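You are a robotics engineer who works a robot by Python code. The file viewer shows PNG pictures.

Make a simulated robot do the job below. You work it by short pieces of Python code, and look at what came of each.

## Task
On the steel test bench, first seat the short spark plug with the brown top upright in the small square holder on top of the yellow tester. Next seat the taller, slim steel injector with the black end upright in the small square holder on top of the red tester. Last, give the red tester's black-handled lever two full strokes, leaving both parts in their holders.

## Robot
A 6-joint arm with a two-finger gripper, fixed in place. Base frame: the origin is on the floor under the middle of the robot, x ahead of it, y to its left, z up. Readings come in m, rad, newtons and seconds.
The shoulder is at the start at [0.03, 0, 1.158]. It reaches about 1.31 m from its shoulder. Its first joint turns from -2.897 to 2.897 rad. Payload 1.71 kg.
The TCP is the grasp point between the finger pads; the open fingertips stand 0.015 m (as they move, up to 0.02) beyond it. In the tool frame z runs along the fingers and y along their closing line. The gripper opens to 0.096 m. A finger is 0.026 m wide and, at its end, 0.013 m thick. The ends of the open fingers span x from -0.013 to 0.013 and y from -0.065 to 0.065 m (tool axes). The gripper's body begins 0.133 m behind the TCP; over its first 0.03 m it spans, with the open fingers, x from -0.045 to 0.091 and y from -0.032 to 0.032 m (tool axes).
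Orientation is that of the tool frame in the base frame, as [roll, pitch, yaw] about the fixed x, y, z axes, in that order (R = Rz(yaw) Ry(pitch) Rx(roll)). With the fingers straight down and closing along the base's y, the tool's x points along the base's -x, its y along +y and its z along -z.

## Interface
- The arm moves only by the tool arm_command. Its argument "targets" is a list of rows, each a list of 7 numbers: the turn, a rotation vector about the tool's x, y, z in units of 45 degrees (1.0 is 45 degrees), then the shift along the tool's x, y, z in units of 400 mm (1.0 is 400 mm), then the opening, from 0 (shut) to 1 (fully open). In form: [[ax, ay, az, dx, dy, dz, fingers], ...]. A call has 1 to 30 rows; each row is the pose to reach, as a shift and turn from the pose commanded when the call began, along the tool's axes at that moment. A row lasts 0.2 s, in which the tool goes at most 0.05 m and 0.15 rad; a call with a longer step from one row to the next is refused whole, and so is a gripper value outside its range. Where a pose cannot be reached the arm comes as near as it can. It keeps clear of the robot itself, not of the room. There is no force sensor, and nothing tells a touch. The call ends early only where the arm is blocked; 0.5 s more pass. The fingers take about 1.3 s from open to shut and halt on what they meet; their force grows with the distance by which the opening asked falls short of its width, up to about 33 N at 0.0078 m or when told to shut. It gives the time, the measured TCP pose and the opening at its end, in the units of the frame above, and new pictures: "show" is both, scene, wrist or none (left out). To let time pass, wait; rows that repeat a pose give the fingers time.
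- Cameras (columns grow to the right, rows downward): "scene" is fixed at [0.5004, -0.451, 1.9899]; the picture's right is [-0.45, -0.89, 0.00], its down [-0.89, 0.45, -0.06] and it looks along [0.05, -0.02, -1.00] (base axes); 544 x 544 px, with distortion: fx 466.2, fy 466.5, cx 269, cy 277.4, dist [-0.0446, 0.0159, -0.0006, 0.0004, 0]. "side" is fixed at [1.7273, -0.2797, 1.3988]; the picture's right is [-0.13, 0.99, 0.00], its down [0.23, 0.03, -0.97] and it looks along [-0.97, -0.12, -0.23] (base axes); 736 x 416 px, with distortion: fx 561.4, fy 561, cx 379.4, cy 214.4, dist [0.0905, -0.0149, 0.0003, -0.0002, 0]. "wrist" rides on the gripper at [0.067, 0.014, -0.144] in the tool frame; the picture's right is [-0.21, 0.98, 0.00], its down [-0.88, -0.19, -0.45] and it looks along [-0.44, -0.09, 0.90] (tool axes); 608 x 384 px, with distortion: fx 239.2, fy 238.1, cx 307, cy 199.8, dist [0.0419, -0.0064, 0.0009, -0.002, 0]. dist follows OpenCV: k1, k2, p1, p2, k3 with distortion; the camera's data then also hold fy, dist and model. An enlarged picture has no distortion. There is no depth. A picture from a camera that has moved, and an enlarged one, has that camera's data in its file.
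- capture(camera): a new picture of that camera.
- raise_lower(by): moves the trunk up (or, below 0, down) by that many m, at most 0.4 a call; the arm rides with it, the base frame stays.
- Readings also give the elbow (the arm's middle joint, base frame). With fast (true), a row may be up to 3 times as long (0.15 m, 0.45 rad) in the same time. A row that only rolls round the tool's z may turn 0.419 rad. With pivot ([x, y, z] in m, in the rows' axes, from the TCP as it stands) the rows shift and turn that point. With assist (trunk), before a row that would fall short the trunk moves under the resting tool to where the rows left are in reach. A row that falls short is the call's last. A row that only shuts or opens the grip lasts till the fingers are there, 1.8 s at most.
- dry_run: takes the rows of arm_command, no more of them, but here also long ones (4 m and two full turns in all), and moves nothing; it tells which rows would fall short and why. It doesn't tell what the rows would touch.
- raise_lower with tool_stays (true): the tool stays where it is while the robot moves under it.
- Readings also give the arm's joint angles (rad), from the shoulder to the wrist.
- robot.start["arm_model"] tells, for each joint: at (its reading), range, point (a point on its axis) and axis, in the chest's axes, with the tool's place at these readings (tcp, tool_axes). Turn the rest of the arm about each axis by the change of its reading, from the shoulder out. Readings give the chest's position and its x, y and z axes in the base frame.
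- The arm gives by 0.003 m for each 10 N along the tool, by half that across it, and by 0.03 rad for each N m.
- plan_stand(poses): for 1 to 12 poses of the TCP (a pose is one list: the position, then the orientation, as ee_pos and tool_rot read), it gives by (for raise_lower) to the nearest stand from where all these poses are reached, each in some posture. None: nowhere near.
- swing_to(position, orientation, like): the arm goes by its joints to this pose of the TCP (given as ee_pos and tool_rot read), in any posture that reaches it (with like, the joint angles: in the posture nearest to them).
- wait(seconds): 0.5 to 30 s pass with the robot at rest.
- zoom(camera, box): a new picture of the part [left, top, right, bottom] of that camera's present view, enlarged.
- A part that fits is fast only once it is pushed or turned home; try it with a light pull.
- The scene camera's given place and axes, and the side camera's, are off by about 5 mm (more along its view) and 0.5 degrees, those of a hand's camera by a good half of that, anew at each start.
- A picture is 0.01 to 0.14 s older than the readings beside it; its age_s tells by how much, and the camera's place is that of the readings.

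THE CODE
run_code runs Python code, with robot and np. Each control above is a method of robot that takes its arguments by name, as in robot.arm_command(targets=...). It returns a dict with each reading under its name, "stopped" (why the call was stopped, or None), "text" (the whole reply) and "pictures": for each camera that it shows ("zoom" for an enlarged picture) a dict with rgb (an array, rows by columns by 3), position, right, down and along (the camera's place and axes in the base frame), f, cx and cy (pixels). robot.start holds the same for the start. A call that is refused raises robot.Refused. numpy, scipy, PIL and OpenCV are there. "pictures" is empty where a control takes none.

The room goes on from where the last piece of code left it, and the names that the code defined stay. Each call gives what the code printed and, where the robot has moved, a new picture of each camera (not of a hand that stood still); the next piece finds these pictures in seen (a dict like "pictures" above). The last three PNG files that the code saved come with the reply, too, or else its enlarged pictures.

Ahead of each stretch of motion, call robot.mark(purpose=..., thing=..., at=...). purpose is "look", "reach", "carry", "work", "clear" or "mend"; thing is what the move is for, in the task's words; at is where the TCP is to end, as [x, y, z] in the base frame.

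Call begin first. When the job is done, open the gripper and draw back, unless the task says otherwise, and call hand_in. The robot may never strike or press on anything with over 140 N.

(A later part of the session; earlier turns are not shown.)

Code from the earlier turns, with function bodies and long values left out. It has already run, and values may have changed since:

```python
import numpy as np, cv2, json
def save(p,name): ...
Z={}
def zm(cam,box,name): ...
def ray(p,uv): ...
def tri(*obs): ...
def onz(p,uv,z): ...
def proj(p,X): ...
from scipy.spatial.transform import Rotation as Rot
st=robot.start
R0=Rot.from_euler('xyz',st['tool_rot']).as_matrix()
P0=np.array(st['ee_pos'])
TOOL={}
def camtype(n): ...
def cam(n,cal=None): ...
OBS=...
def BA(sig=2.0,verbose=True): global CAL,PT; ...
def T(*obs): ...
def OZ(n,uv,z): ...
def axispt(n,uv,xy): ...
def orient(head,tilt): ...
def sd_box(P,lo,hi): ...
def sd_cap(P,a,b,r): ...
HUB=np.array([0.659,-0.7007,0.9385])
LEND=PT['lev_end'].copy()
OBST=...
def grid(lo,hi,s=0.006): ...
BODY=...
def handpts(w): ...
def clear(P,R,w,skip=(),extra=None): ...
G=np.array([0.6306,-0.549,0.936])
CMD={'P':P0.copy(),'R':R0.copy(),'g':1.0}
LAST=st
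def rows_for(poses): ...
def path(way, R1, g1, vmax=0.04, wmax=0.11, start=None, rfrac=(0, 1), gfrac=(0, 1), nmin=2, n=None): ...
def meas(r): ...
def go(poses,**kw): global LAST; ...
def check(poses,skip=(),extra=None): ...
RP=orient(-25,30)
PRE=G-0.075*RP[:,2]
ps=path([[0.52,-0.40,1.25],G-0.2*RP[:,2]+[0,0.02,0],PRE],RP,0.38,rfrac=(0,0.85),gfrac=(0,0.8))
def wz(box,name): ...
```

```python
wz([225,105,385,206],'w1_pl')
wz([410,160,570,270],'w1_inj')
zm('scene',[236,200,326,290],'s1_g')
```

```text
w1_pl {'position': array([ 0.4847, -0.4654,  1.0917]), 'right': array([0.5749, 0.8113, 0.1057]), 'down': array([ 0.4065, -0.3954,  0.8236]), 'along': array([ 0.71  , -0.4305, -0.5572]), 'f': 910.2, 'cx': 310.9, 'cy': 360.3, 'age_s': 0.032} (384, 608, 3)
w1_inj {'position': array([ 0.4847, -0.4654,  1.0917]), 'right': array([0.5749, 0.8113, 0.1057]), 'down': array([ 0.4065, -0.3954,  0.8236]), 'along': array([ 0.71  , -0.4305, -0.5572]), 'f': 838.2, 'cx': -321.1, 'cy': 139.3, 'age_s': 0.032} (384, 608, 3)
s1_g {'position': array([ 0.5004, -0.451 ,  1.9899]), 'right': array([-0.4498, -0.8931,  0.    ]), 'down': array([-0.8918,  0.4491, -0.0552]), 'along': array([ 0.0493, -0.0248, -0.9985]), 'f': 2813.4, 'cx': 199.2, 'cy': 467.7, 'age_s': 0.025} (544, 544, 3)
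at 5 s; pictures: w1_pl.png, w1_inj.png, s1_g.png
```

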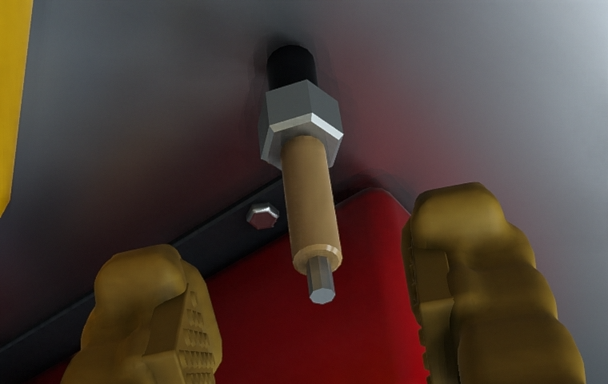

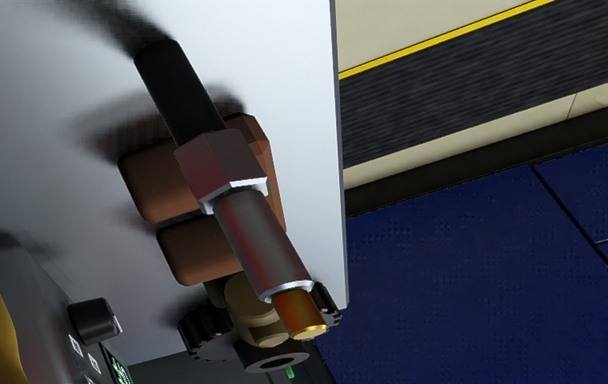

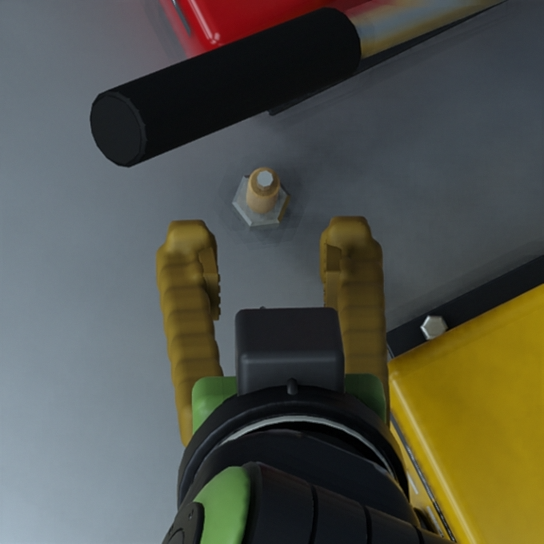

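```python
zm('side',[270,230,410,340],'d1_g')
wz([190,190,400,350],'w1_lev')
wz([0,140,140,260],'w1_hy')
```

```text
d1_g {'position': array([ 1.7273, -0.2797,  1.3988]), 'right': array([-0.1266,  0.992 ,  0.    ]), 'down': array([ 0.2267,  0.0289, -0.9735]), 'along': array([-0.9657, -0.1232, -0.2285]), 'f': 2132.4, 'cx': 516.9, 'cy': -59.1, 'age_s': 0.022} (416, 736, 3)
w1_lev {'position': array([ 0.4847, -0.4654,  1.0917]), 'right': array([0.5749, 0.8113, 0.1057]), 'down': array([ 0.4065, -0.3954,  0.8236]), 'along': array([ 0.71  , -0.4305, -0.5572]), 'f': 580.9, 'cx': 331.7, 'cy': 23.7, 'age_s': 0.032} (384, 608, 3)
w1_hy {'position': array([ 0.4847, -0.4654,  1.0917]), 'right': array([0.5749, 0.8113, 0.1057]), 'down': array([ 0.4065, -0.3954,  0.8236]), 'along': array([ 0.71  , -0.4305, -0.5572]), 'f': 779.4, 'cx': 1011.8, 'cy': 191.7, 'age_s': 0.032} (384, 608, 3)
at 5 s; pictures: d1_g.png, w1_lev.png, w1_hy.png
```

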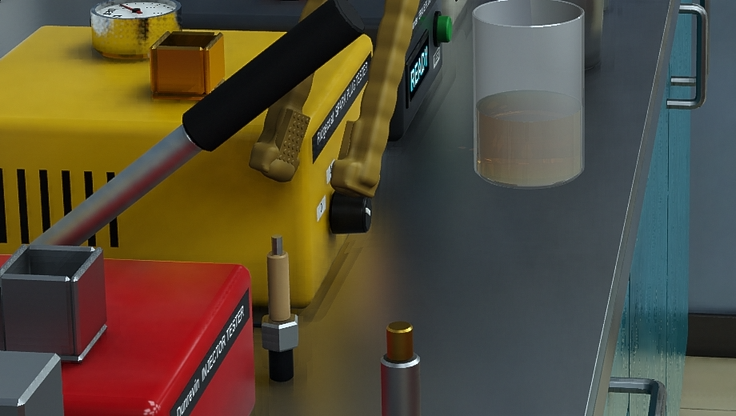

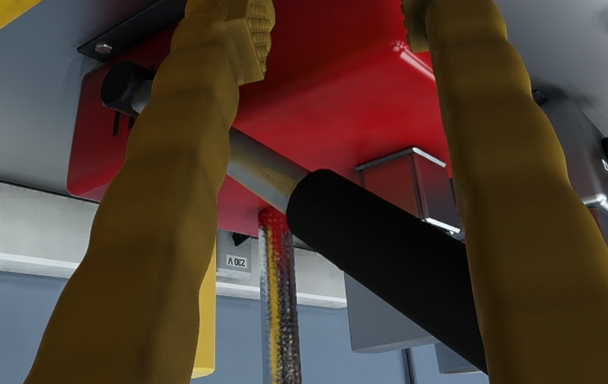

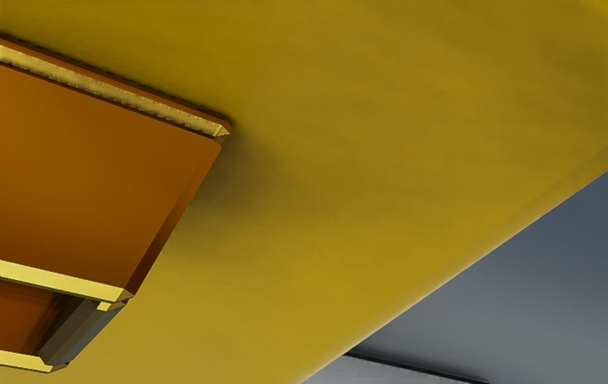

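```python
OBS['plug_top']+=[('w1_pl',(322,296.5)),('s1_g',(265,179)),('d1_g',(277,237))]
OBS['inj_top']+=[('w1_inj',(309,332)),('d1_g',(400,326))]
OBS['y_pp']+=[('w1_hy',(132,298))]
OBS['y_pm']+=[('w1_hy',(60,371))]
P1,R1=meas(LAST)
BA()
for n in ['s1_g','d1_g','w1_pl']:
    print(n,[proj(cam(n),P1+R1@np.array([0,y,0.019])).round(1) for y in(-0.026,0,0.026)])
print('plug in tool',R1.T@(PT['plug_top']-P1))
```

```text
cost 5.227026061196853
[[ 0.0022  0.0007 -0.0039 -0.0005  0.0032 -0.0058]
 [ 0.0017  0.0004 -0.0024 -0.0039  0.0027  0.0038]
 [-0.0005  0.0013  0.0011 -0.0009  0.0003 -0.    ]]
plug_top [ 0.6326 -0.5504  0.9614] [0.0018 0.0019 0.002 ]
inj_top [ 0.8501 -0.4411  1.0077] [0.0022 0.0019 0.0019]
lev_end [ 0.6506 -0.5024  1.0969] [0.0018 0.0018 0.0018]
r_pm [ 0.8204 -0.6416  1.0097] [0.002  0.0022 0.0021]
r_pp [ 0.8202 -0.6012  1.0103] [0.0021 0.0021 0.0021]
r_mp [ 0.78   -0.6017  1.0104] [0.002  0.0021 0.002 ]
r_mm [ 0.7804 -0.6407  1.0102] [0.002  0.0021 0.0021]
y_pm [ 0.4987 -0.6597  1.0288] [0.0016 0.0021 0.002 ]
y_pp [ 0.4988 -0.6232  1.0292] [0.0017 0.0021 0.002 ]
y_mp [ 0.4623 -0.6233  1.0289] [0.0018 0.0021 0.0021]
y_mm [ 0.4623 -0.6596  1.0287] [0.0018 0.0021 0.0022]
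('y_pp', 'w0_hy') [3.  0.3]
s1_g [array([337.7, 256.4]), array([265.6, 258.1]), array([193.5, 259.8])]
d1_g [array([277.4, 170.9]), array([313.4, 179. ]), array([350.3, 187.2])]
w1_pl [array([183. , 318.3]), array([315.5, 292.3]), array([451.5, 265.6])]
plug in tool [-0.0161 -0.0014  0.0563]
at 5 s; pictures: none, as the robot has not moved
```

```python
def off():
    p,R=meas(LAST); return CMD['P']-p
G=np.array([*PT['plug_top'][:2],0.939])
ps=path([G+off()],RP,0.38,vmax=0.02)
print([clear(p,r,0.037)[0] for p,r,g in ps])
r=go(ps)
wz([225,130,385,231],'w2_pl')
P2,R2=meas(LAST); print(R2.T@(PT['plug_top']-P2), proj(cam('w2_pl'),PT['plug_top']))
```

```text
[(0.019, 'ybox'), (0.021, 'ybox'), (0.02, 'lever'), (0.014, 'lever'), (0.012, 'lever')]
t 6.2 stopped None pos [ 0.6335 -0.5501  0.9396] err [-0.0008  0.0021  0.0016] rot err [-0.0006 -0.0024 -0.001 ] grip 0.0368 q [0.812, 0.693, 0.0, 2.527, 0.223, 1.075, -0.429] chest [0.0198, 0.0004, 1.1577]
w2_pl {'position': array([ 0.521 , -0.4832,  1.0308]), 'right': array([0.5762, 0.8104, 0.1061]), 'down': array([ 0.4052, -0.3959,  0.824 ]), 'along': array([ 0.7097, -0.4319, -0.5566]), 'f': 907.2, 'cx': 310.7, 'cy': 265.2, 'age_s': 0.03} (384, 608, 3)
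[-0.0104 -0.0006 -0.0192] [329.3025 347.5842]
at 6 s; pictures: scene, wrist, side, w2_pl.png
```

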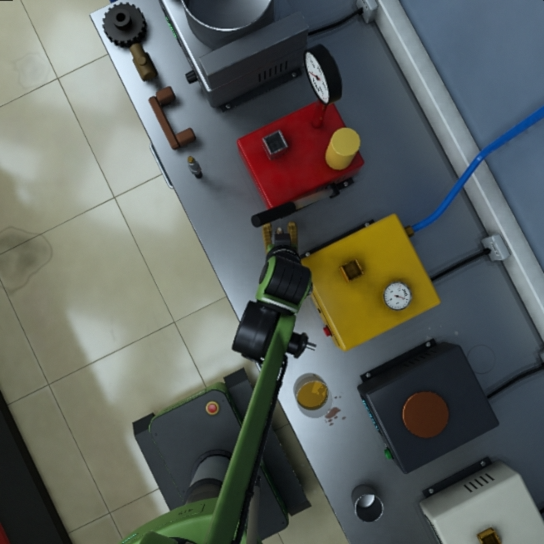

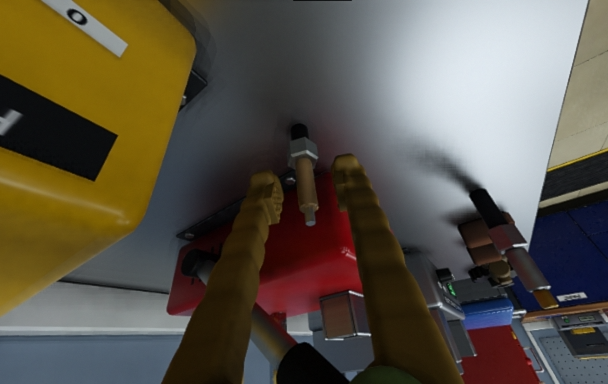

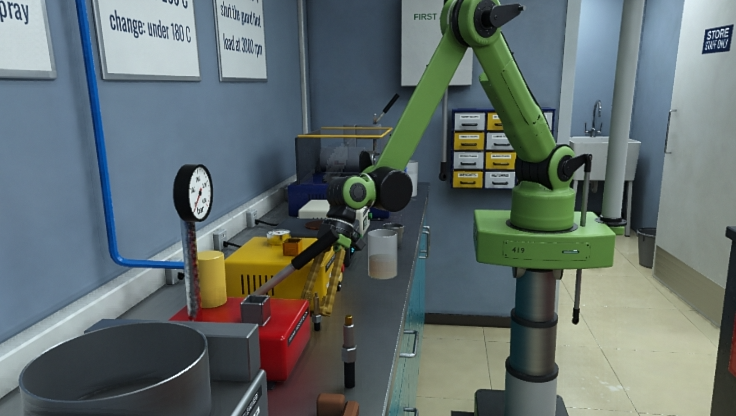

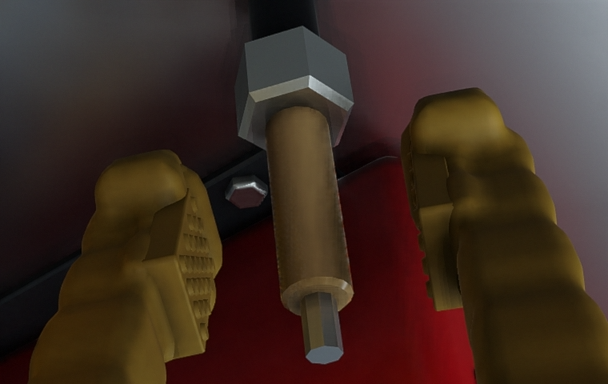

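```python
OBS['plug_top']+=[('w2_pl',(324,354))]
r=go([(CMD['P'],CMD['R'],0.0)])
wz([225,110,385,240],'w3_pl')
zm('side',[270,260,410,340],'d3_g')
```

```text
t 7.4 stopped None pos [ 0.6342 -0.5503  0.9393] err [-0.0001  0.0019  0.0013] rot err [ 0.0003 -0.0006 -0.003 ] grip 0.0083 q [0.812, 0.695, 0.0, 2.525, 0.222, 1.075, -0.429] chest [0.0198, 0.0004, 1.1577]
w3_pl {'position': array([ 0.5216, -0.4846,  1.0311]), 'right': array([0.577 , 0.81  , 0.1046]), 'down': array([ 0.4068, -0.3961,  0.8232]), 'along': array([ 0.7082, -0.4324, -0.5581]), 'f': 706.0, 'cx': 309.2, 'cy': 265.0, 'age_s': 0.034} (384, 608, 3)
d3_g {'position': array([ 1.7273, -0.2797,  1.3988]), 'right': array([-0.1266,  0.992 ,  0.    ]), 'down': array([ 0.2267,  0.0289, -0.9735]), 'along': array([-0.9657, -0.1232, -0.2285]), 'f': 2933.7, 'cx': 572.7, 'cy': -237.5, 'age_s': 0.024} (416, 736, 3)
at 7 s; pictures: scene, wrist, side, w3_pl.png, d3_g.png
```

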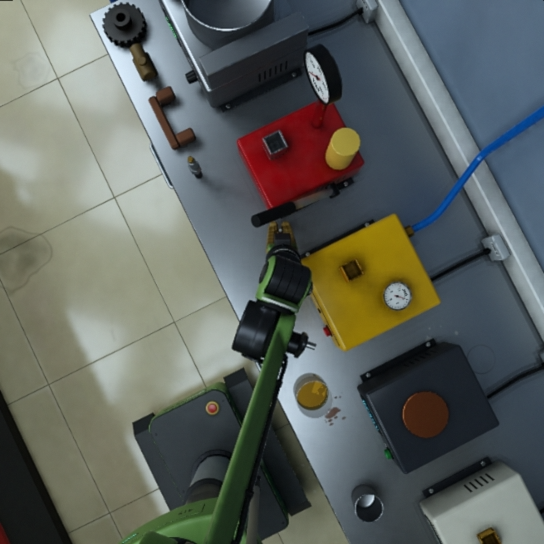

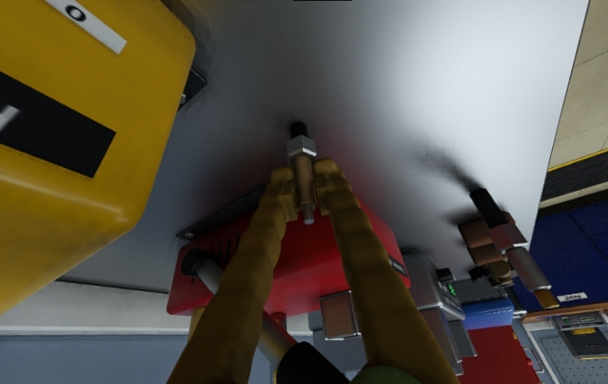

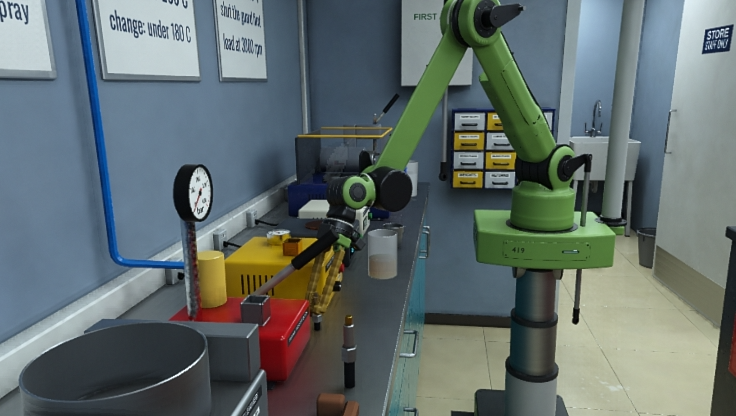

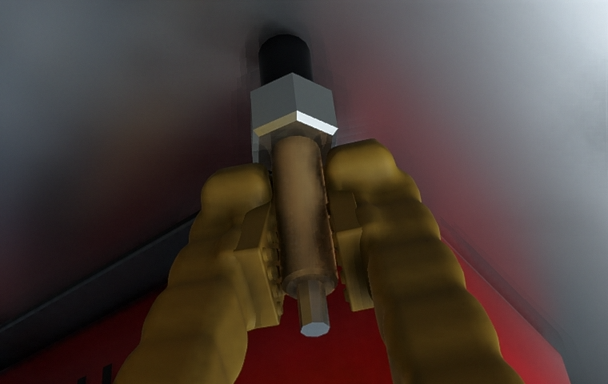

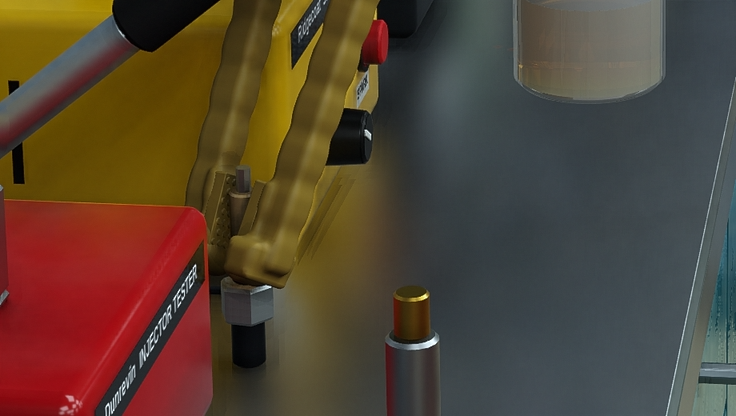

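```python
BA(verbose=True)
P3,R3=meas(LAST)
YH=np.mean([PT[k] for k in('y_pm','y_pp','y_mp','y_mm')],axis=0); print('YH',YH)
plug_top_t=R3.T@(PT['plug_top']-P3); plug_bot_t=R3.T@(PT['plug_top']-[0,0,0.085]-P3)
plugpts=np.array([plug_top_t*(1-u)+plug_bot_t*u+R3.T@np.array([0.01*np.cos(a),0.01*np.sin(a),0]) for u in np.linspace(0,1,10) for a in np.linspace(0,6.28,8)])
goal=YH+[0,0,0.012]-R3@plug_bot_t+off()
p0=CMD['P']
ps=path([p0+[-0.02,0.01,0.06],p0+[-0.10,0.06,0.19],goal+[0.01,0.02,0.07],goal],RP,0.0,vmax=0.032)
for p,r_,g in ps: print(p,clear(p,r_,0.012,skip=('bench',),extra=plugpts)[:2])
print(robot.dry_run(targets=rows_for(ps))['text'])
```

```text
cost 7.457824682369114
[[ 0.002   0.0005 -0.004   0.0002  0.0036 -0.0061]
 [ 0.0017 -0.0001 -0.0026 -0.0044  0.0022  0.0043]
 [ 0.0002  0.0015  0.0016 -0.0018 -0.0011 -0.0002]]
plug_top [ 0.6333 -0.551   0.9619] [0.0018 0.0018 0.002 ]
inj_top [ 0.8507 -0.4415  1.0079] [0.0021 0.0019 0.0019]
lev_end [ 0.6513 -0.5028  1.097 ] [0.0018 0.0017 0.0018]
r_pm [ 0.8211 -0.642   1.01  ] [0.002  0.0021 0.0021]
r_pp [ 0.8208 -0.6016  1.0106] [0.002  0.002  0.0021]
r_mp [ 0.7807 -0.6021  1.0107] [0.002 0.002 0.002]
r_mm [ 0.7811 -0.6411  1.0105] [0.0019 0.0021 0.0021]
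y_pm [ 0.4994 -0.6603  1.0287] [0.0016 0.002  0.002 ]
y_pp [ 0.4995 -0.6237  1.0291] [0.0016 0.0019 0.002 ]
y_mp [ 0.463  -0.6239  1.0289] [0.0017 0.002  0.0021]
y_mm [ 0.4629 -0.6601  1.0288] [0.0017 0.002  0.0022]
('plug_top', 'w2_pl') [ 1.9 -2.5]
('y_pp', 'w0_hy') [3.4 0.2]
YH [ 0.4812 -0.642   1.0289]
[ 0.6328 -0.5515  0.9423] [(0.012, 'lever'), (0.018, 'rbox')]
[ 0.6277 -0.5489  0.9549] [(0.014, 'lever'), (0.024, 'rbox')]
[ 0.6183 -0.5446  0.9756] [(0.024, 'lever'), (0.03, 'ybox')]
[ 0.6048 -0.5404  1.0016] [(0.031, 'ybox'), (0.034, 'lever')]
[ 0.5902 -0.5384  1.0275] [(0.03, 'ybox'), (0.038, 'lever')]
[ 0.5746 -0.5395  1.0529] [(0.017, 'ybox'), (0.039, 'lever')]
[ 0.5583 -0.5445  1.0773] [(0.018, 'ybox'), (0.047, 'lever')]
[ 0.5414 -0.5544  1.0997] [(0.04, 'ybox'), (0.066, 'lever')]
[ 0.5243 -0.57    1.1183] [(0.056, 'yhold'), (0.059, 'ybox')]
[ 0.5079 -0.5917  1.1301] [(0.045, 'yhold'), (0.071, 'ybox')]
[ 0.4938 -0.6173  1.1299] [(0.04, 'yhold'), (0.071, 'ybox')]
[ 0.4858 -0.635   1.1179] [(0.028, 'yhold'), (0.059, 'ybox')]
[ 0.4828 -0.6418  1.1063] [(0.016, 'yhold'), (0.047, 'ybox')]
[ 0.4821 -0.6432  1.1019] [(0.012, 'yhold'), (0.043, 'ybox')]
every row is in reach
at 7 s; pictures: scene, wrist, side
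```

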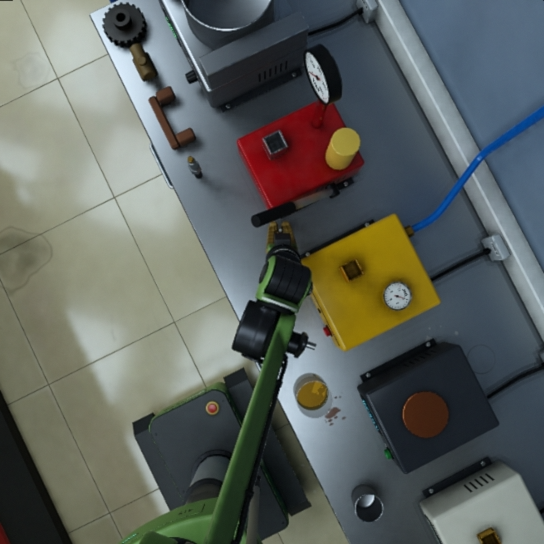

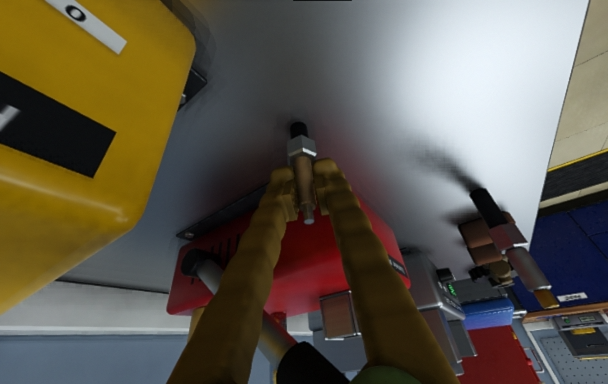

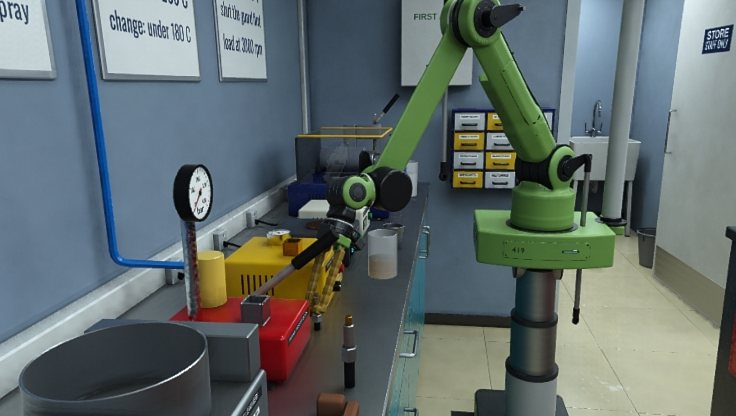

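```python
ps=path([p0+[-0.025,0.012,0.06],p0+[-0.09,0.07,0.20],goal+[0.01,0.02,0.07],goal],RP,0.0,vmax=0.032)
print(min(clear(p,r_,0.012,skip=('bench',),extra=plugpts)[0] for p,r_,g in ps[2:-1]))
robot.mark(purpose='carry',thing='short spark plug with the brown top',at=[float(goal[0]),float(goal[1]),1.063])
r=go(ps)
wz([225,70,385,240],'w4_pl')
zm('side',[235,185,355,270],'d4_g')
zm('scene',[307,225,397,315],'s4_g')
```

```text
(0.016, 'yhold')
t 10.6 stopped None pos [ 0.481  -0.6419  1.1024] err [-0.0011  0.0013  0.0005] rot err [-0.0006 -0.0001 -0.0036] grip 0.0083 q [1.079, 0.428, 0.0, 2.239, 0.347, 1.152, -0.714] chest [0.0197, 0.0004, 1.1577]
w4_pl {'position': array([ 0.3688, -0.576 ,  1.1937]), 'right': array([0.5768, 0.8101, 0.1048]), 'down': array([ 0.4068, -0.3961,  0.8232]), 'along': array([ 0.7084, -0.4322, -0.5581]), 'f': 542.5, 'cx': 308.0, 'cy': 292.5, 'age_s': 0.045} (384, 608, 3)
d4_g {'position': array([ 1.7273, -0.2797,  1.3988]), 'right': array([-0.1266,  0.992 ,  0.    ]), 'down': array([ 0.2267,  0.0289, -0.9735]), 'along': array([-0.9657, -0.1232, -0.2285]), 'f': 2747.4, 'cx': 778.7, 'cy': 143.9, 'age_s': 0.035} (416, 736, 3)
s4_g {'position': array([ 0.5004, -0.451 ,  1.9899]), 'right': array([-0.4498, -0.8931,  0.    ]), 'down': array([-0.8918,  0.4491, -0.0552]), 'along': array([ 0.0493, -0.0248, -0.9985]), 'f': 2805.6, 'cx': -229.0, 'cy': 316.5, 'age_s': 0.038} (544, 544, 3)
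at 11 s; pictures: scene, wrist, side, w4_pl.png, d4_g.png, s4_g.png
```

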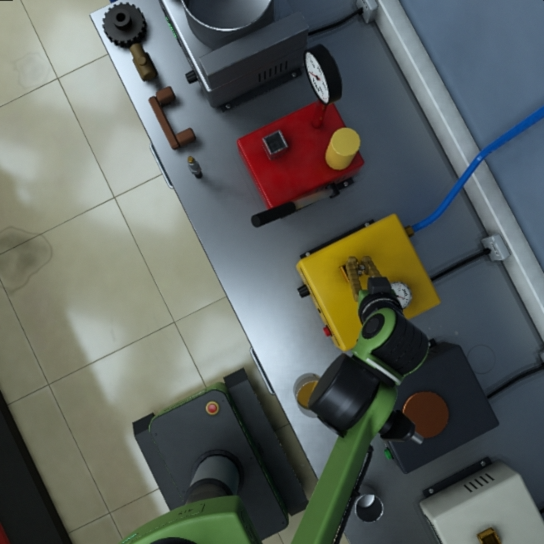

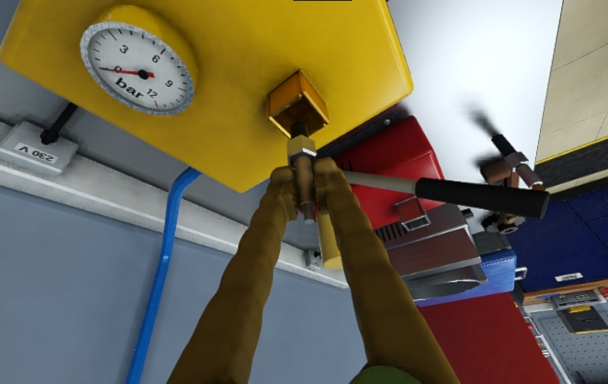

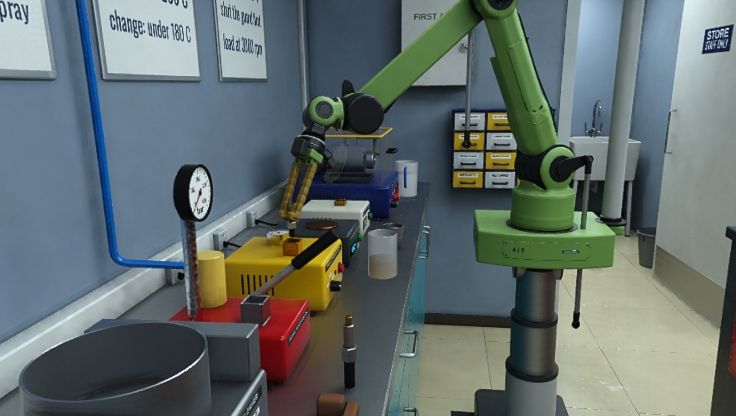

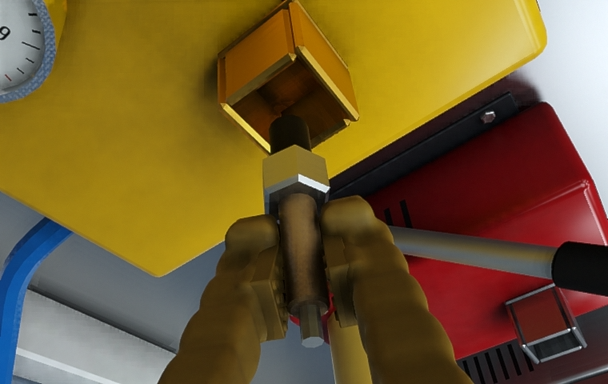

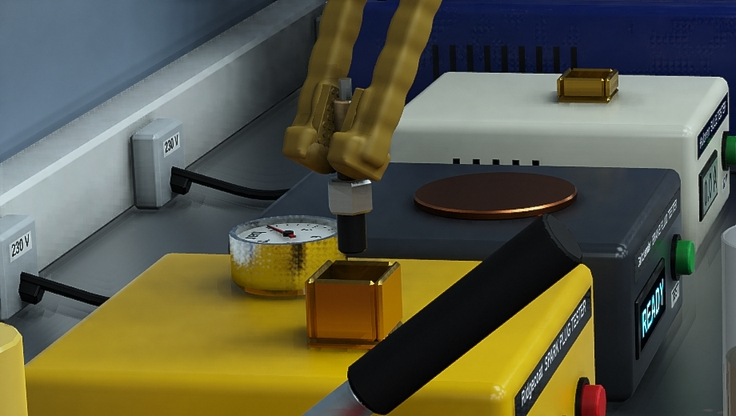

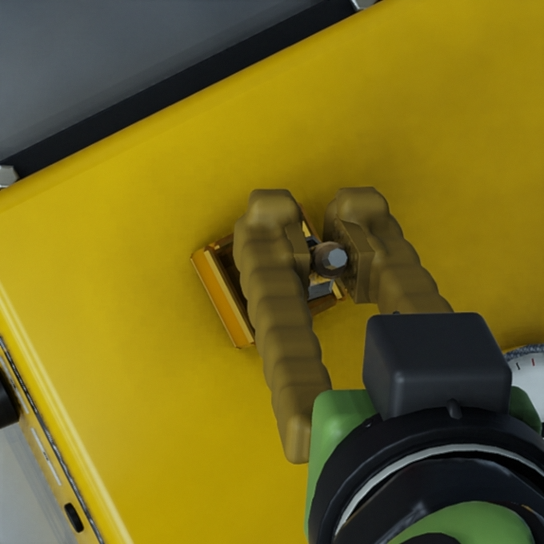

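```python
OBS['y_mm']+=[('w4_pl',(221,103))]
OBS['y_mp']+=[('w4_pl',(298,50))]
OBS['y_pp']+=[('w4_pl',(358,118))]
OBS['r_mp']+=[('w4_pl',(576,330))]
OBS['r_pp']+=[('w4_pl',(586,346))]
OBS['r_pm']+=[('w4_pl',(536,364))]
OBS['r_mm']+=[('w4_pl',(525,345))]
OBS['plug_top4']=[('w4_pl',(312.5,342)),('d4_g',(345,79)),('s4_g',(337,258))]
BA()
YH=np.mean([PT[k] for k in('y_pm','y_pp','y_mp','y_mm')],axis=0); print('YH',YH)
print('foot',T(('w4_pl',(289,126)),('d4_g',(352,249))))
P4,R4=meas(LAST); print('pred',P4+R4@plug_top_t,P4+R4@plug_bot_t)
```

```text
cost 14.282262115044878
[[ 0.0026  0.     -0.0058  0.0002  0.0033 -0.0072]
 [ 0.0025 -0.0011 -0.0035 -0.0055  0.0012  0.0056]
 [ 0.0004  0.0017  0.0021 -0.0018 -0.0021 -0.0008]]
plug_top [ 0.634  -0.5515  0.9617] [0.0017 0.0018 0.0018]
inj_top [ 0.8515 -0.4418  1.0077] [0.002  0.0019 0.0018]
lev_end [ 0.6518 -0.5032  1.0969] [0.0017 0.0017 0.0017]
r_pm [ 0.8221 -0.6425  1.0105] [0.0019 0.002  0.0019]
r_pp [ 0.8218 -0.602   1.011 ] [0.0019 0.002  0.0018]
r_mp [ 0.7818 -0.6024  1.0113] [0.0019 0.0019 0.0018]
r_mm [ 0.782  -0.6415  1.0108] [0.0018 0.002  0.0018]
y_pm [ 0.4998 -0.6611  1.0286] [0.0015 0.0018 0.0018]
y_pp [ 0.4999 -0.6246  1.0288] [0.0015 0.0018 0.0018]
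y_mp [ 0.4632 -0.6251  1.0286] [0.0016 0.0017 0.0019]
y_mm [ 0.463  -0.6607  1.0282] [0.0016 0.0018 0.0019]
plug_top4 [ 0.4791 -0.6439  1.1246] [0.0016 0.0017 0.0018]
('y_pp', 'w0_hy') [ 3.4 -0. ]
('y_mm', 'w4_pl') [-1.5  3.4]
YH [ 0.4815 -0.6429  1.0285]
foot (array([ 0.4788, -0.6434,  1.0391]), [0.001, 0.001])
pred [ 0.4801 -0.6426  1.125 ] [ 0.4801 -0.6427  1.04  ]
at 11 s; pictures: none, as the robot has not moved
```

```python
p0=CMD['P'].copy(); d=np.array([0.0022,0.0008,0])
ps=path([p0+d+[0,0,-0.004],p0+d+[0,0,-0.008],p0+d+[0,0,-0.0395]],RP,0.0,vmax=0.01)
r=go(ps)
wz([225,70,385,240],'w5_pl')
zm('side',[235,195,355,280],'d5_g')
zm('scene',[307,225,397,315],'s5_g')
```

```text
t 12.1 stopped None pos [ 0.4829 -0.6411  1.0642] err [-0.0014  0.0013  0.0018] rot err [ 0.0014 -0.0022  0.    ] grip 0.0083 q [1.073, 0.48, 0.0, 2.32, 0.346, 1.148, -0.709] chest [0.0197, 0.0003, 1.1577]
w5_pl {'position': array([ 0.3731, -0.5748,  1.1546]), 'right': array([0.5753, 0.8113, 0.1045]), 'down': array([ 0.4073, -0.3949,  0.8235]), 'along': array([ 0.7093, -0.4311, -0.5576]), 'f': 542.5, 'cx': 308.0, 'cy': 292.5, 'age_s': 0.05} (384, 608, 3)
d5_g {'position': array([ 1.7273, -0.2797,  1.3988]), 'right': array([-0.1266,  0.992 ,  0.    ]), 'down': array([ 0.2267,  0.0289, -0.9735]), 'along': array([-0.9657, -0.1232, -0.2285]), 'f': 2750.2, 'cx': 779.1, 'cy': 94.8, 'age_s': 0.04} (416, 736, 3)
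s5_g {'position': array([ 0.5004, -0.451 ,  1.9899]), 'right': array([-0.4498, -0.8931,  0.    ]), 'down': array([-0.8918,  0.4491, -0.0552]), 'along': array([ 0.0493, -0.0248, -0.9985]), 'f': 2805.6, 'cx': -229.0, 'cy': 316.5, 'age_s': 0.043} (544, 544, 3)
at 12 s; pictures: scene, wrist, side, w5_pl.png, d5_g.png, s5_g.png
```

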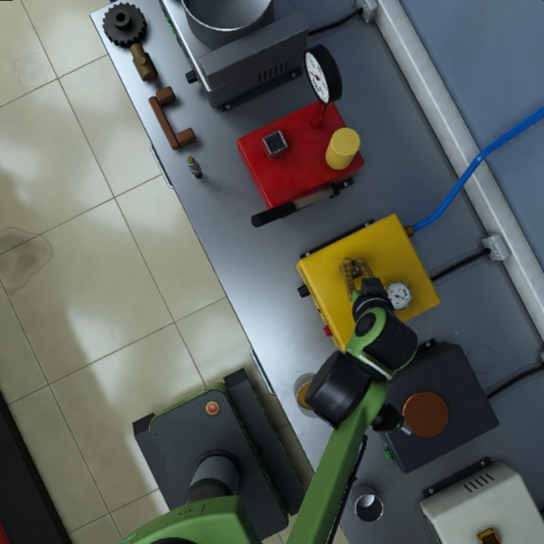

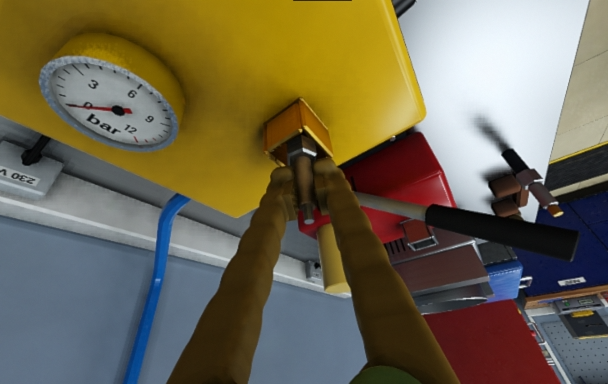

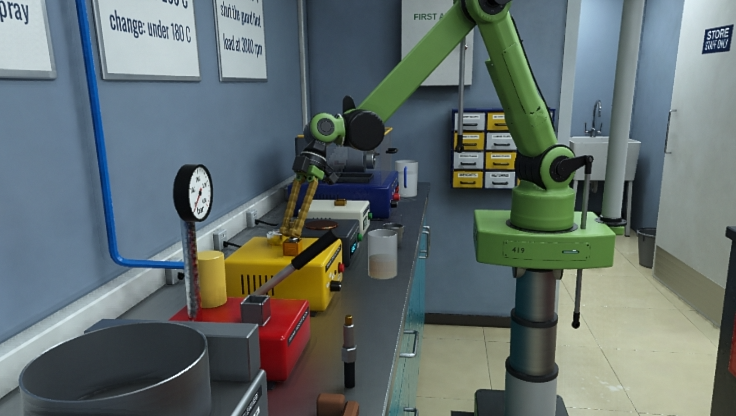

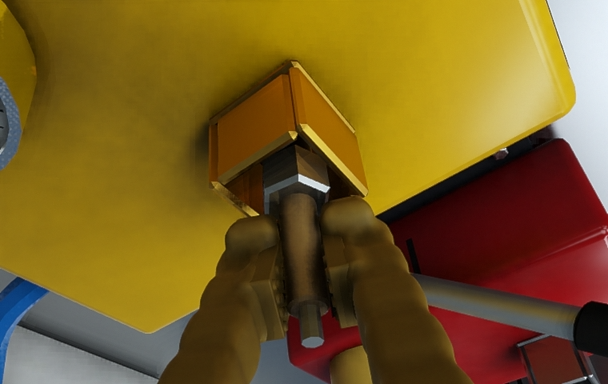

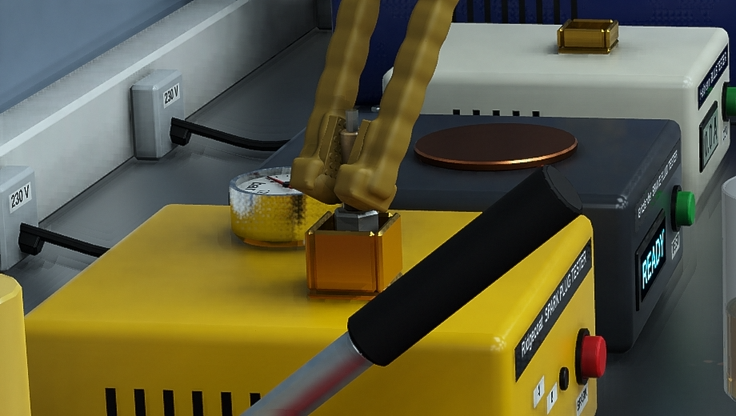

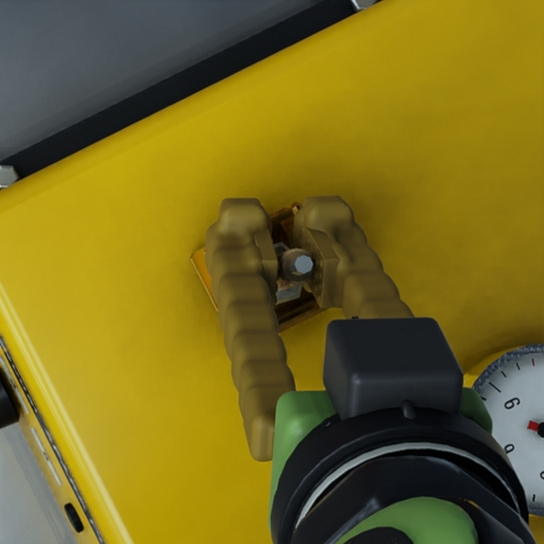

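```python
print('top before',T(('w5_pl',(312.5,342)),('d5_g',(351,111)),('s5_g',(303,264))))
robot.mark(purpose='work',thing='short spark plug with the brown top',at=[0.483,-0.641,1.061])
r=go(path([CMD['P']+[0,0,-0.0035]],RP,0.0,n=2))
wz([225,70,385,240],'w6_pl')
zm('side',[235,195,355,280],'d6_g')
def shift(a,b,box):
    A=cv2.cvtColor(Z[a]['rgb'].astype(np.uint8),cv2.COLOR_RGB2GRAY);B=cv2.cvtColor(Z[b]['rgb'].astype(np.uint8),cv2.COLOR_RGB2GRAY)
    l,t,rr,bb=box; m=cv2.matchTemplate(B,A[t:bb,l:rr],cv2.TM_CCOEFF_NORMED); _,v,_,(x,y)=cv2.minMaxLoc(m)
    sx=sy=0
    if 0<x<m.shape[1]-1 and 0<y<m.shape[0]-1:
        sx=0.5*(m[y,x-1]-m[y,x+1])/(m[y,x-1]-2*m[y,x]+m[y,x+1]); sy=0.5*(m[y-1,x]-m[y+1,x])/(m[y-1,x]-2*m[y,x]+m[y+1,x])
    return round(x+sx-l,2),round(y+sy-t,2),round(v,3)
print('side finger',shift('d5_g','d6_g',(335,165,400,205)),'side plug top',shift('d5_g','d6_g',(342,106,360,130)))
print('wrist plug',shift('w5_pl','w6_pl',(295,305,335,352)),'wrist holder',shift('w5_pl','w6_pl',(205,55,365,135)))
```

```text
top before (array([ 0.482 , -0.6417,  1.0857]), [0.0009, 0.0008, 0.0008])
t 12.7 stopped None pos [ 0.483  -0.6413  1.0638] err [-0.0013  0.0011  0.0049] rot err [-0.001  -0.0033 -0.001 ] grip 0.0083 q [1.073, 0.482, 0.0, 2.321, 0.347, 1.148, -0.709] chest [0.0195, 0.0008, 1.1578]
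w6_pl {'position': array([ 0.3731, -0.5736,  1.1531]), 'right': array([0.5761, 0.8105, 0.1058]), 'down': array([ 0.4056, -0.3958,  0.8239]), 'along': array([ 0.7096, -0.4318, -0.5568]), 'f': 542.5, 'cx': 308.0, 'cy': 292.5, 'age_s': 0.052} (384, 608, 3)
d6_g {'position': array([ 1.7273, -0.2797,  1.3988]), 'right': array([-0.1266,  0.992 ,  0.    ]), 'down': array([ 0.2267,  0.0289, -0.9735]), 'along': array([-0.9657, -0.1232, -0.2285]), 'f': 2750.2, 'cx': 779.1, 'cy': 94.8, 'age_s': 0.042} (416, 736, 3)
side finger (np.float32(-0.71), np.float32(0.94), 0.989) side plug top (np.float32(-0.71), np.float32(0.73), 0.93)
wrist plug (np.float32(0.21), np.float32(0.45), 0.977) wrist holder (np.float32(-0.03), np.float32(-0.67), 0.989)
at 13 s; pictures: scene, wrist, side, w6_pl.png, d6_g.png
```

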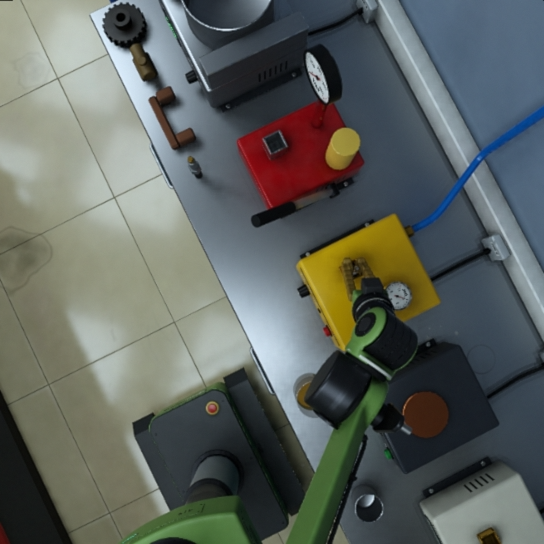

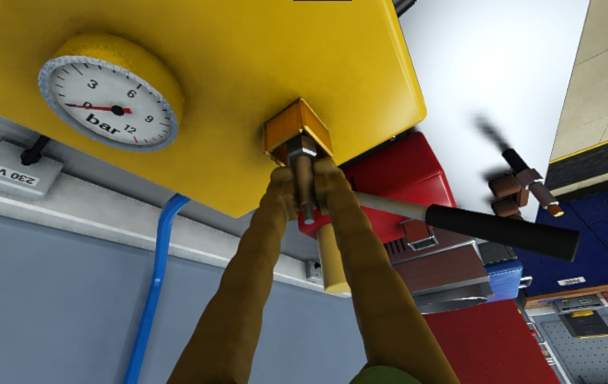

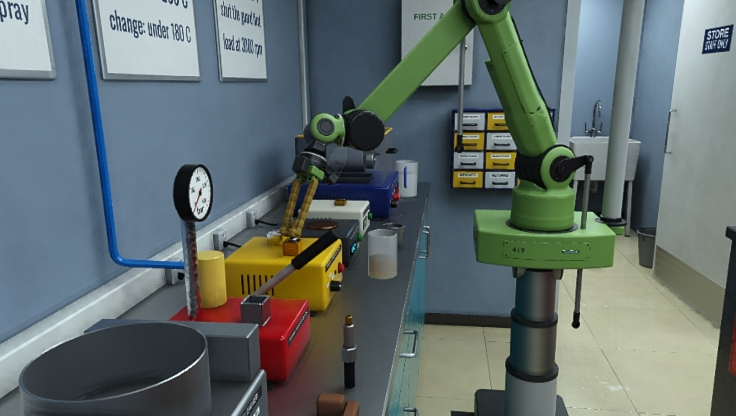

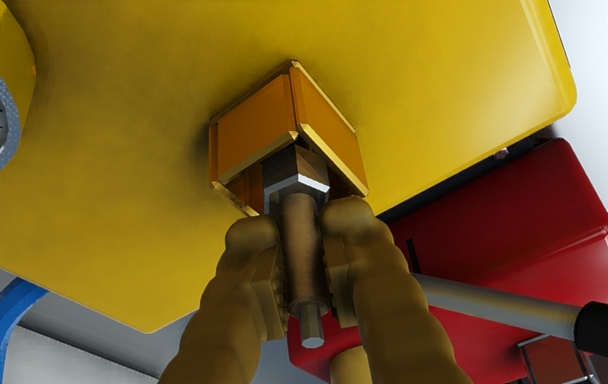

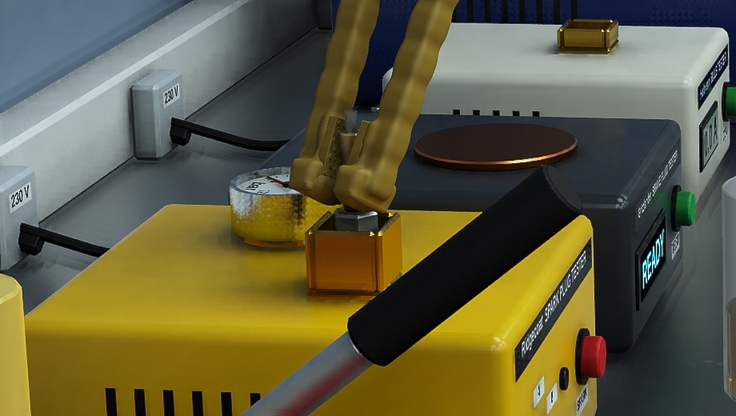

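```python
LEND=PT['lev_end'].copy(); HUB=np.array([0.6615,-0.7025,0.939])
OBST['plug']=lambda P:sd_cap(P,[0.482,-0.642,1.0],[0.482,-0.642,1.08],0.007)
OBST['inj']=lambda P:sd_cap(P,[0.8515,-0.4418,0.88],[0.8515,-0.4418,1.0],0.011)
RI=orient(-42,15)
GI=np.array([*PT['inj_top'][:2],0.978])
RH=np.mean([PT[k] for k in('r_pm','r_pp','r_mp','r_mm')],axis=0); print('RH',RH)
def pose(P,R): return [*map(float,P),*map(float,Rot.from_matrix(R).as_euler('xyz'))]
print(robot.plan_stand(poses=[pose(GI,RI),pose([RH[0],RH[1],1.15],RI),pose([RH[0],RH[1],1.07],RI),pose([0.653,-0.53,1.08],orient(-90,20)),pose([0.653,-0.48,0.92],orient(-90,40))])['text'])
print(clear(GI,RI,0.045,skip=('inj',)),clear(np.array([RH[0],RH[1],1.07]),RI,0.045))
p0=CMD['P']+[0,0,0.004]
PREI=GI-0.075*RI[:,2]
ps=path([p0-0.09*RP[:,2],p0+[-0.03,0.03,0.17],[0.68,-0.46,1.26],GI-0.2*RI[:,2],PREI],RI,0.47,start=(p0,RP,0.47),rfrac=(0.15,0.85))
for p,r_,g in ps: print(p,clear(p,r_,g*0.096)[:2])
print(robot.dry_run(targets=rows_for(ps))['text'])
```

```text
RH [ 0.8019 -0.6221  1.0109]
by: 0.0
[(0.041, 'brown'), (0.062, 'rbox'), (0.079, 'bench')] [(0.033, 'gauge'), (0.038, 'rhold'), (0.056, 'ycyl')]
[ 0.4825 -0.6416  1.0666] [(0.015, 'plug'), (0.015, 'yhold')]
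[ 0.4775 -0.6389  1.0777] [(0.015, 'plug'), (0.026, 'yhold')]
[ 0.4715 -0.634   1.0971] [(0.015, 'plug'), (0.045, 'yhold')]
[ 0.47   -0.6248  1.1247] [(0.025, 'plug'), (0.073, 'yhold')]
[ 0.4813 -0.6087  1.1555] [(0.047, 'plug'), (0.104, 'yhold')]
[ 0.5043 -0.5887  1.1787] [(0.069, 'plug'), (0.126, 'lever')]
[ 0.5328 -0.568   1.1938] [(0.094, 'plug'), (0.107, 'lever')]
[ 0.5639 -0.5473  1.2027] [(0.091, 'lever'), (0.121, 'plug')]
[ 0.5963 -0.5271  1.2066] [(0.08, 'lever'), (0.15, 'plug')]
[ 0.6293 -0.5076  1.2062] [(0.074, 'lever'), (0.179, 'plug')]
[ 0.6626 -0.489   1.2018] [(0.067, 'lever'), (0.193, 'gauge')]
[ 0.6958 -0.4716  1.1933] [(0.059, 'lever'), (0.195, 'gauge')]
[ 0.7283 -0.4558  1.1804] [(0.061, 'lever'), (0.174, 'inj')]
[ 0.7595 -0.4422  1.1626] [(0.076, 'lever'), (0.146, 'inj')]
[ 0.7881 -0.4318  1.1392] [(0.097, 'lever'), (0.118, 'inj')]
[ 0.8114 -0.426   1.1114] [(0.088, 'inj'), (0.118, 'lever')]
[ 0.8257 -0.425   1.0859] [(0.063, 'inj'), (0.13, 'rbox')]
[ 0.833  -0.4264  1.0665] [(0.045, 'inj'), (0.114, 'rbox')]
[ 0.8362 -0.4281  1.0545] [(0.034, 'inj'), (0.104, 'rbox')]
[ 0.837  -0.4288  1.0504] [(0.031, 'inj'), (0.101, 'rbox')]
every row is in reach
at 13 s; pictures: scene, wrist, side
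```

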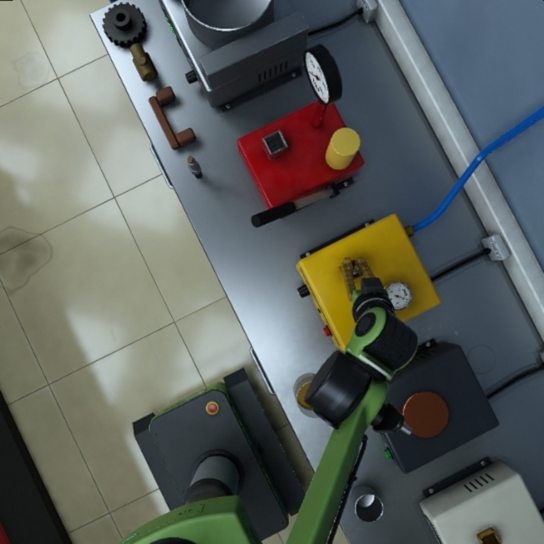

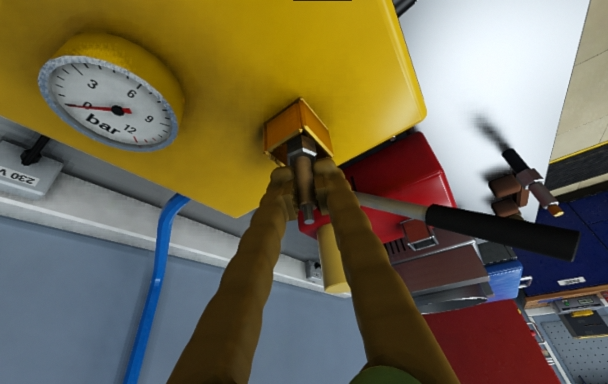

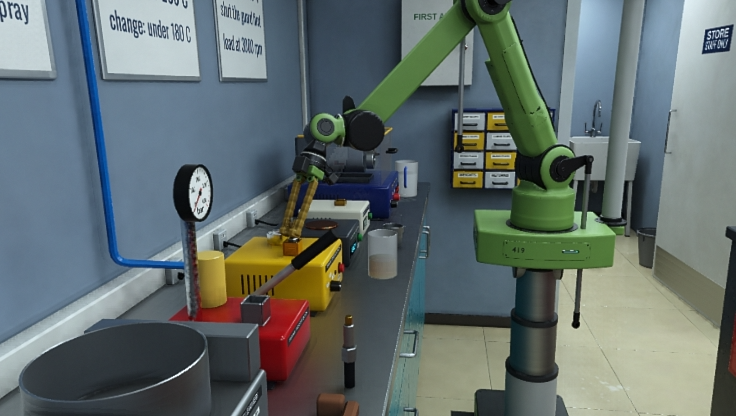

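```python
robot.mark(purpose='clear',thing='short spark plug with the brown top',at=list(map(float,p0)))
r=go([(p0,RP,0.0),(p0,RP,0.47)])
wz([225,70,385,240],'w7_pl')
zm('side',[235,195,355,280],'d7_g')
```

```text
t 13.8 stopped None pos [ 0.4836 -0.641   1.0645] err [-0.0007  0.0014  0.0016] rot err [-0.0001 -0.0015 -0.001 ] grip 0.045 q [1.073, 0.478, 0.0, 2.318, 0.346, 1.148, -0.709] chest [0.0197, 0.0004, 1.1577]
w7_pl {'position': array([ 0.3715, -0.5743,  1.155 ]), 'right': array([0.577 , 0.8102, 0.1032]), 'down': array([ 0.4067, -0.3946,  0.824 ]), 'along': array([ 0.7082, -0.4334, -0.5572]), 'f': 542.5, 'cx': 308.0, 'cy': 292.5, 'age_s': 0.022} (384, 608, 3)
d7_g {'position': array([ 1.7273, -0.2797,  1.3988]), 'right': array([-0.1266,  0.992 ,  0.    ]), 'down': array([ 0.2267,  0.0289, -0.9735]), 'along': array([-0.9657, -0.1232, -0.2285]), 'f': 2750.2, 'cx': 779.1, 'cy': 94.8, 'age_s': 0.046} (416, 736, 3)
at 14 s; pictures: scene, wrist, side, w7_pl.png, d7_g.png
```

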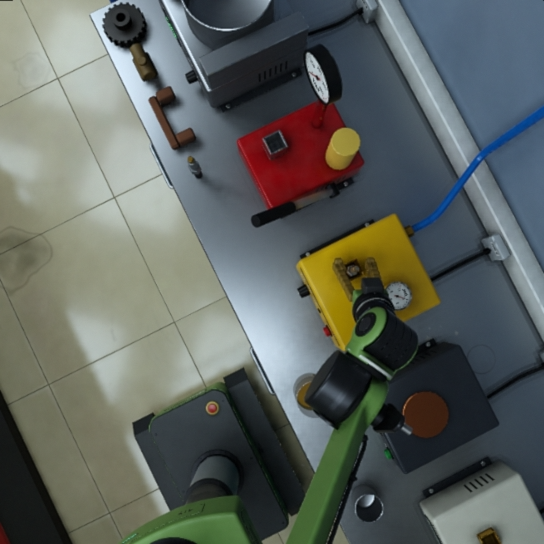

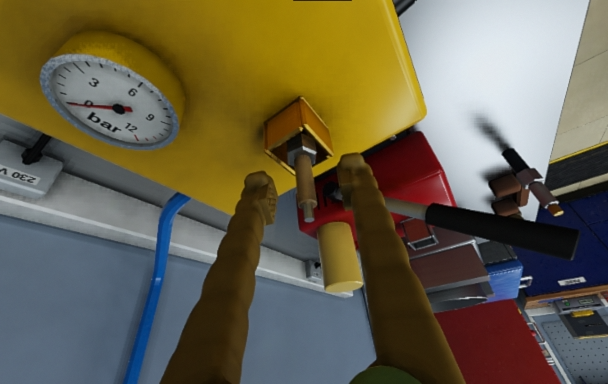

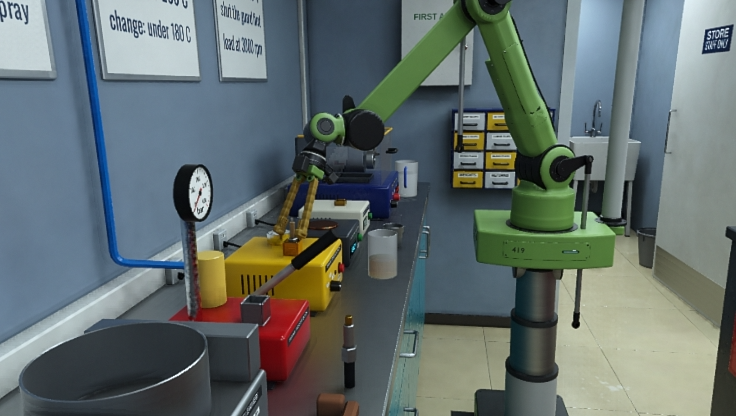

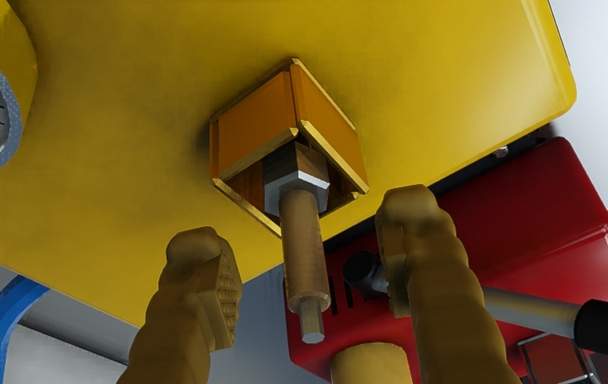

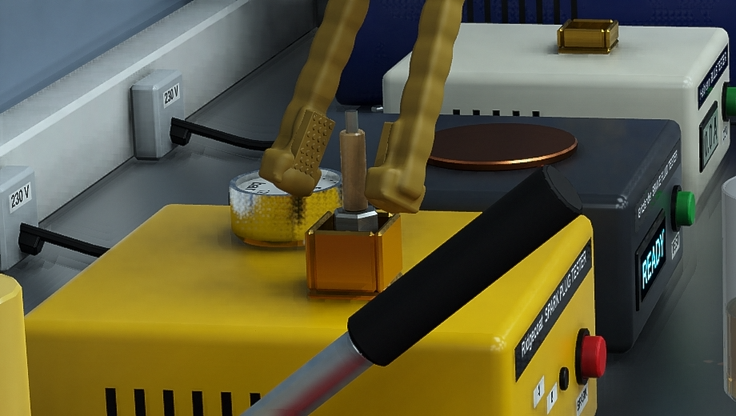

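```python
wz([320,160,500,275],'w7_lev')
ps=path([p0-0.09*RP[:,2],p0+[-0.03,0.03,0.17],[0.68,-0.46,1.26],GI-0.2*RI[:,2]+off(),PREI+off()],RI,0.47,rfrac=(0.15,0.85))
robot.mark(purpose='reach',thing='taller slim steel injector with the black end',at=list(map(float,GI)))
r=go(ps)
wz([225,90,385,220],'w8_inj')
zm('side',[290,250,410,396],'d8_g')
```

```text
w7_lev {'position': array([ 0.3715, -0.5743,  1.155 ]), 'right': array([0.577 , 0.8102, 0.1032]), 'down': array([ 0.4067, -0.3946,  0.824 ]), 'along': array([ 0.7082, -0.4334, -0.5572]), 'f': 797.8, 'cx': -33.5, 'cy': 133.2, 'age_s': 0.022} (384, 608, 3)
t 18.3 stopped None pos [ 0.8376 -0.429   1.0497] err [-0.0002  0.0012  0.0008] rot err [-0.0012 -0.0005  0.0003] grip 0.045 q [0.482, 0.724, 0.0, 2.082, -0.059, 1.302, 0.26] chest [0.0199, 0.0005, 1.1577]
w8_inj {'position': array([ 0.7705, -0.3525,  1.1722]), 'right': array([0.8019, 0.5951, 0.0525]), 'down': array([ 0.4207, -0.6249,  0.6576]), 'along': array([ 0.4242, -0.5053, -0.7514]), 'f': 707.8, 'cx': 309.2, 'cy': 323.9, 'age_s': 0.021} (384, 608, 3)
d8_g {'position': array([ 1.7273, -0.2797,  1.3988]), 'right': array([-0.1266,  0.992 ,  0.    ]), 'down': array([ 0.2267,  0.0289, -0.9735]), 'along': array([-0.9657, -0.1232, -0.2285]), 'f': 1617.0, 'cx': 452.3, 'cy': -102.5, 'age_s': 0.044} (416, 736, 3)
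at 18 s; pictures: scene, wrist, side, w7_lev.png, w8_inj.png, d8_g.png
```

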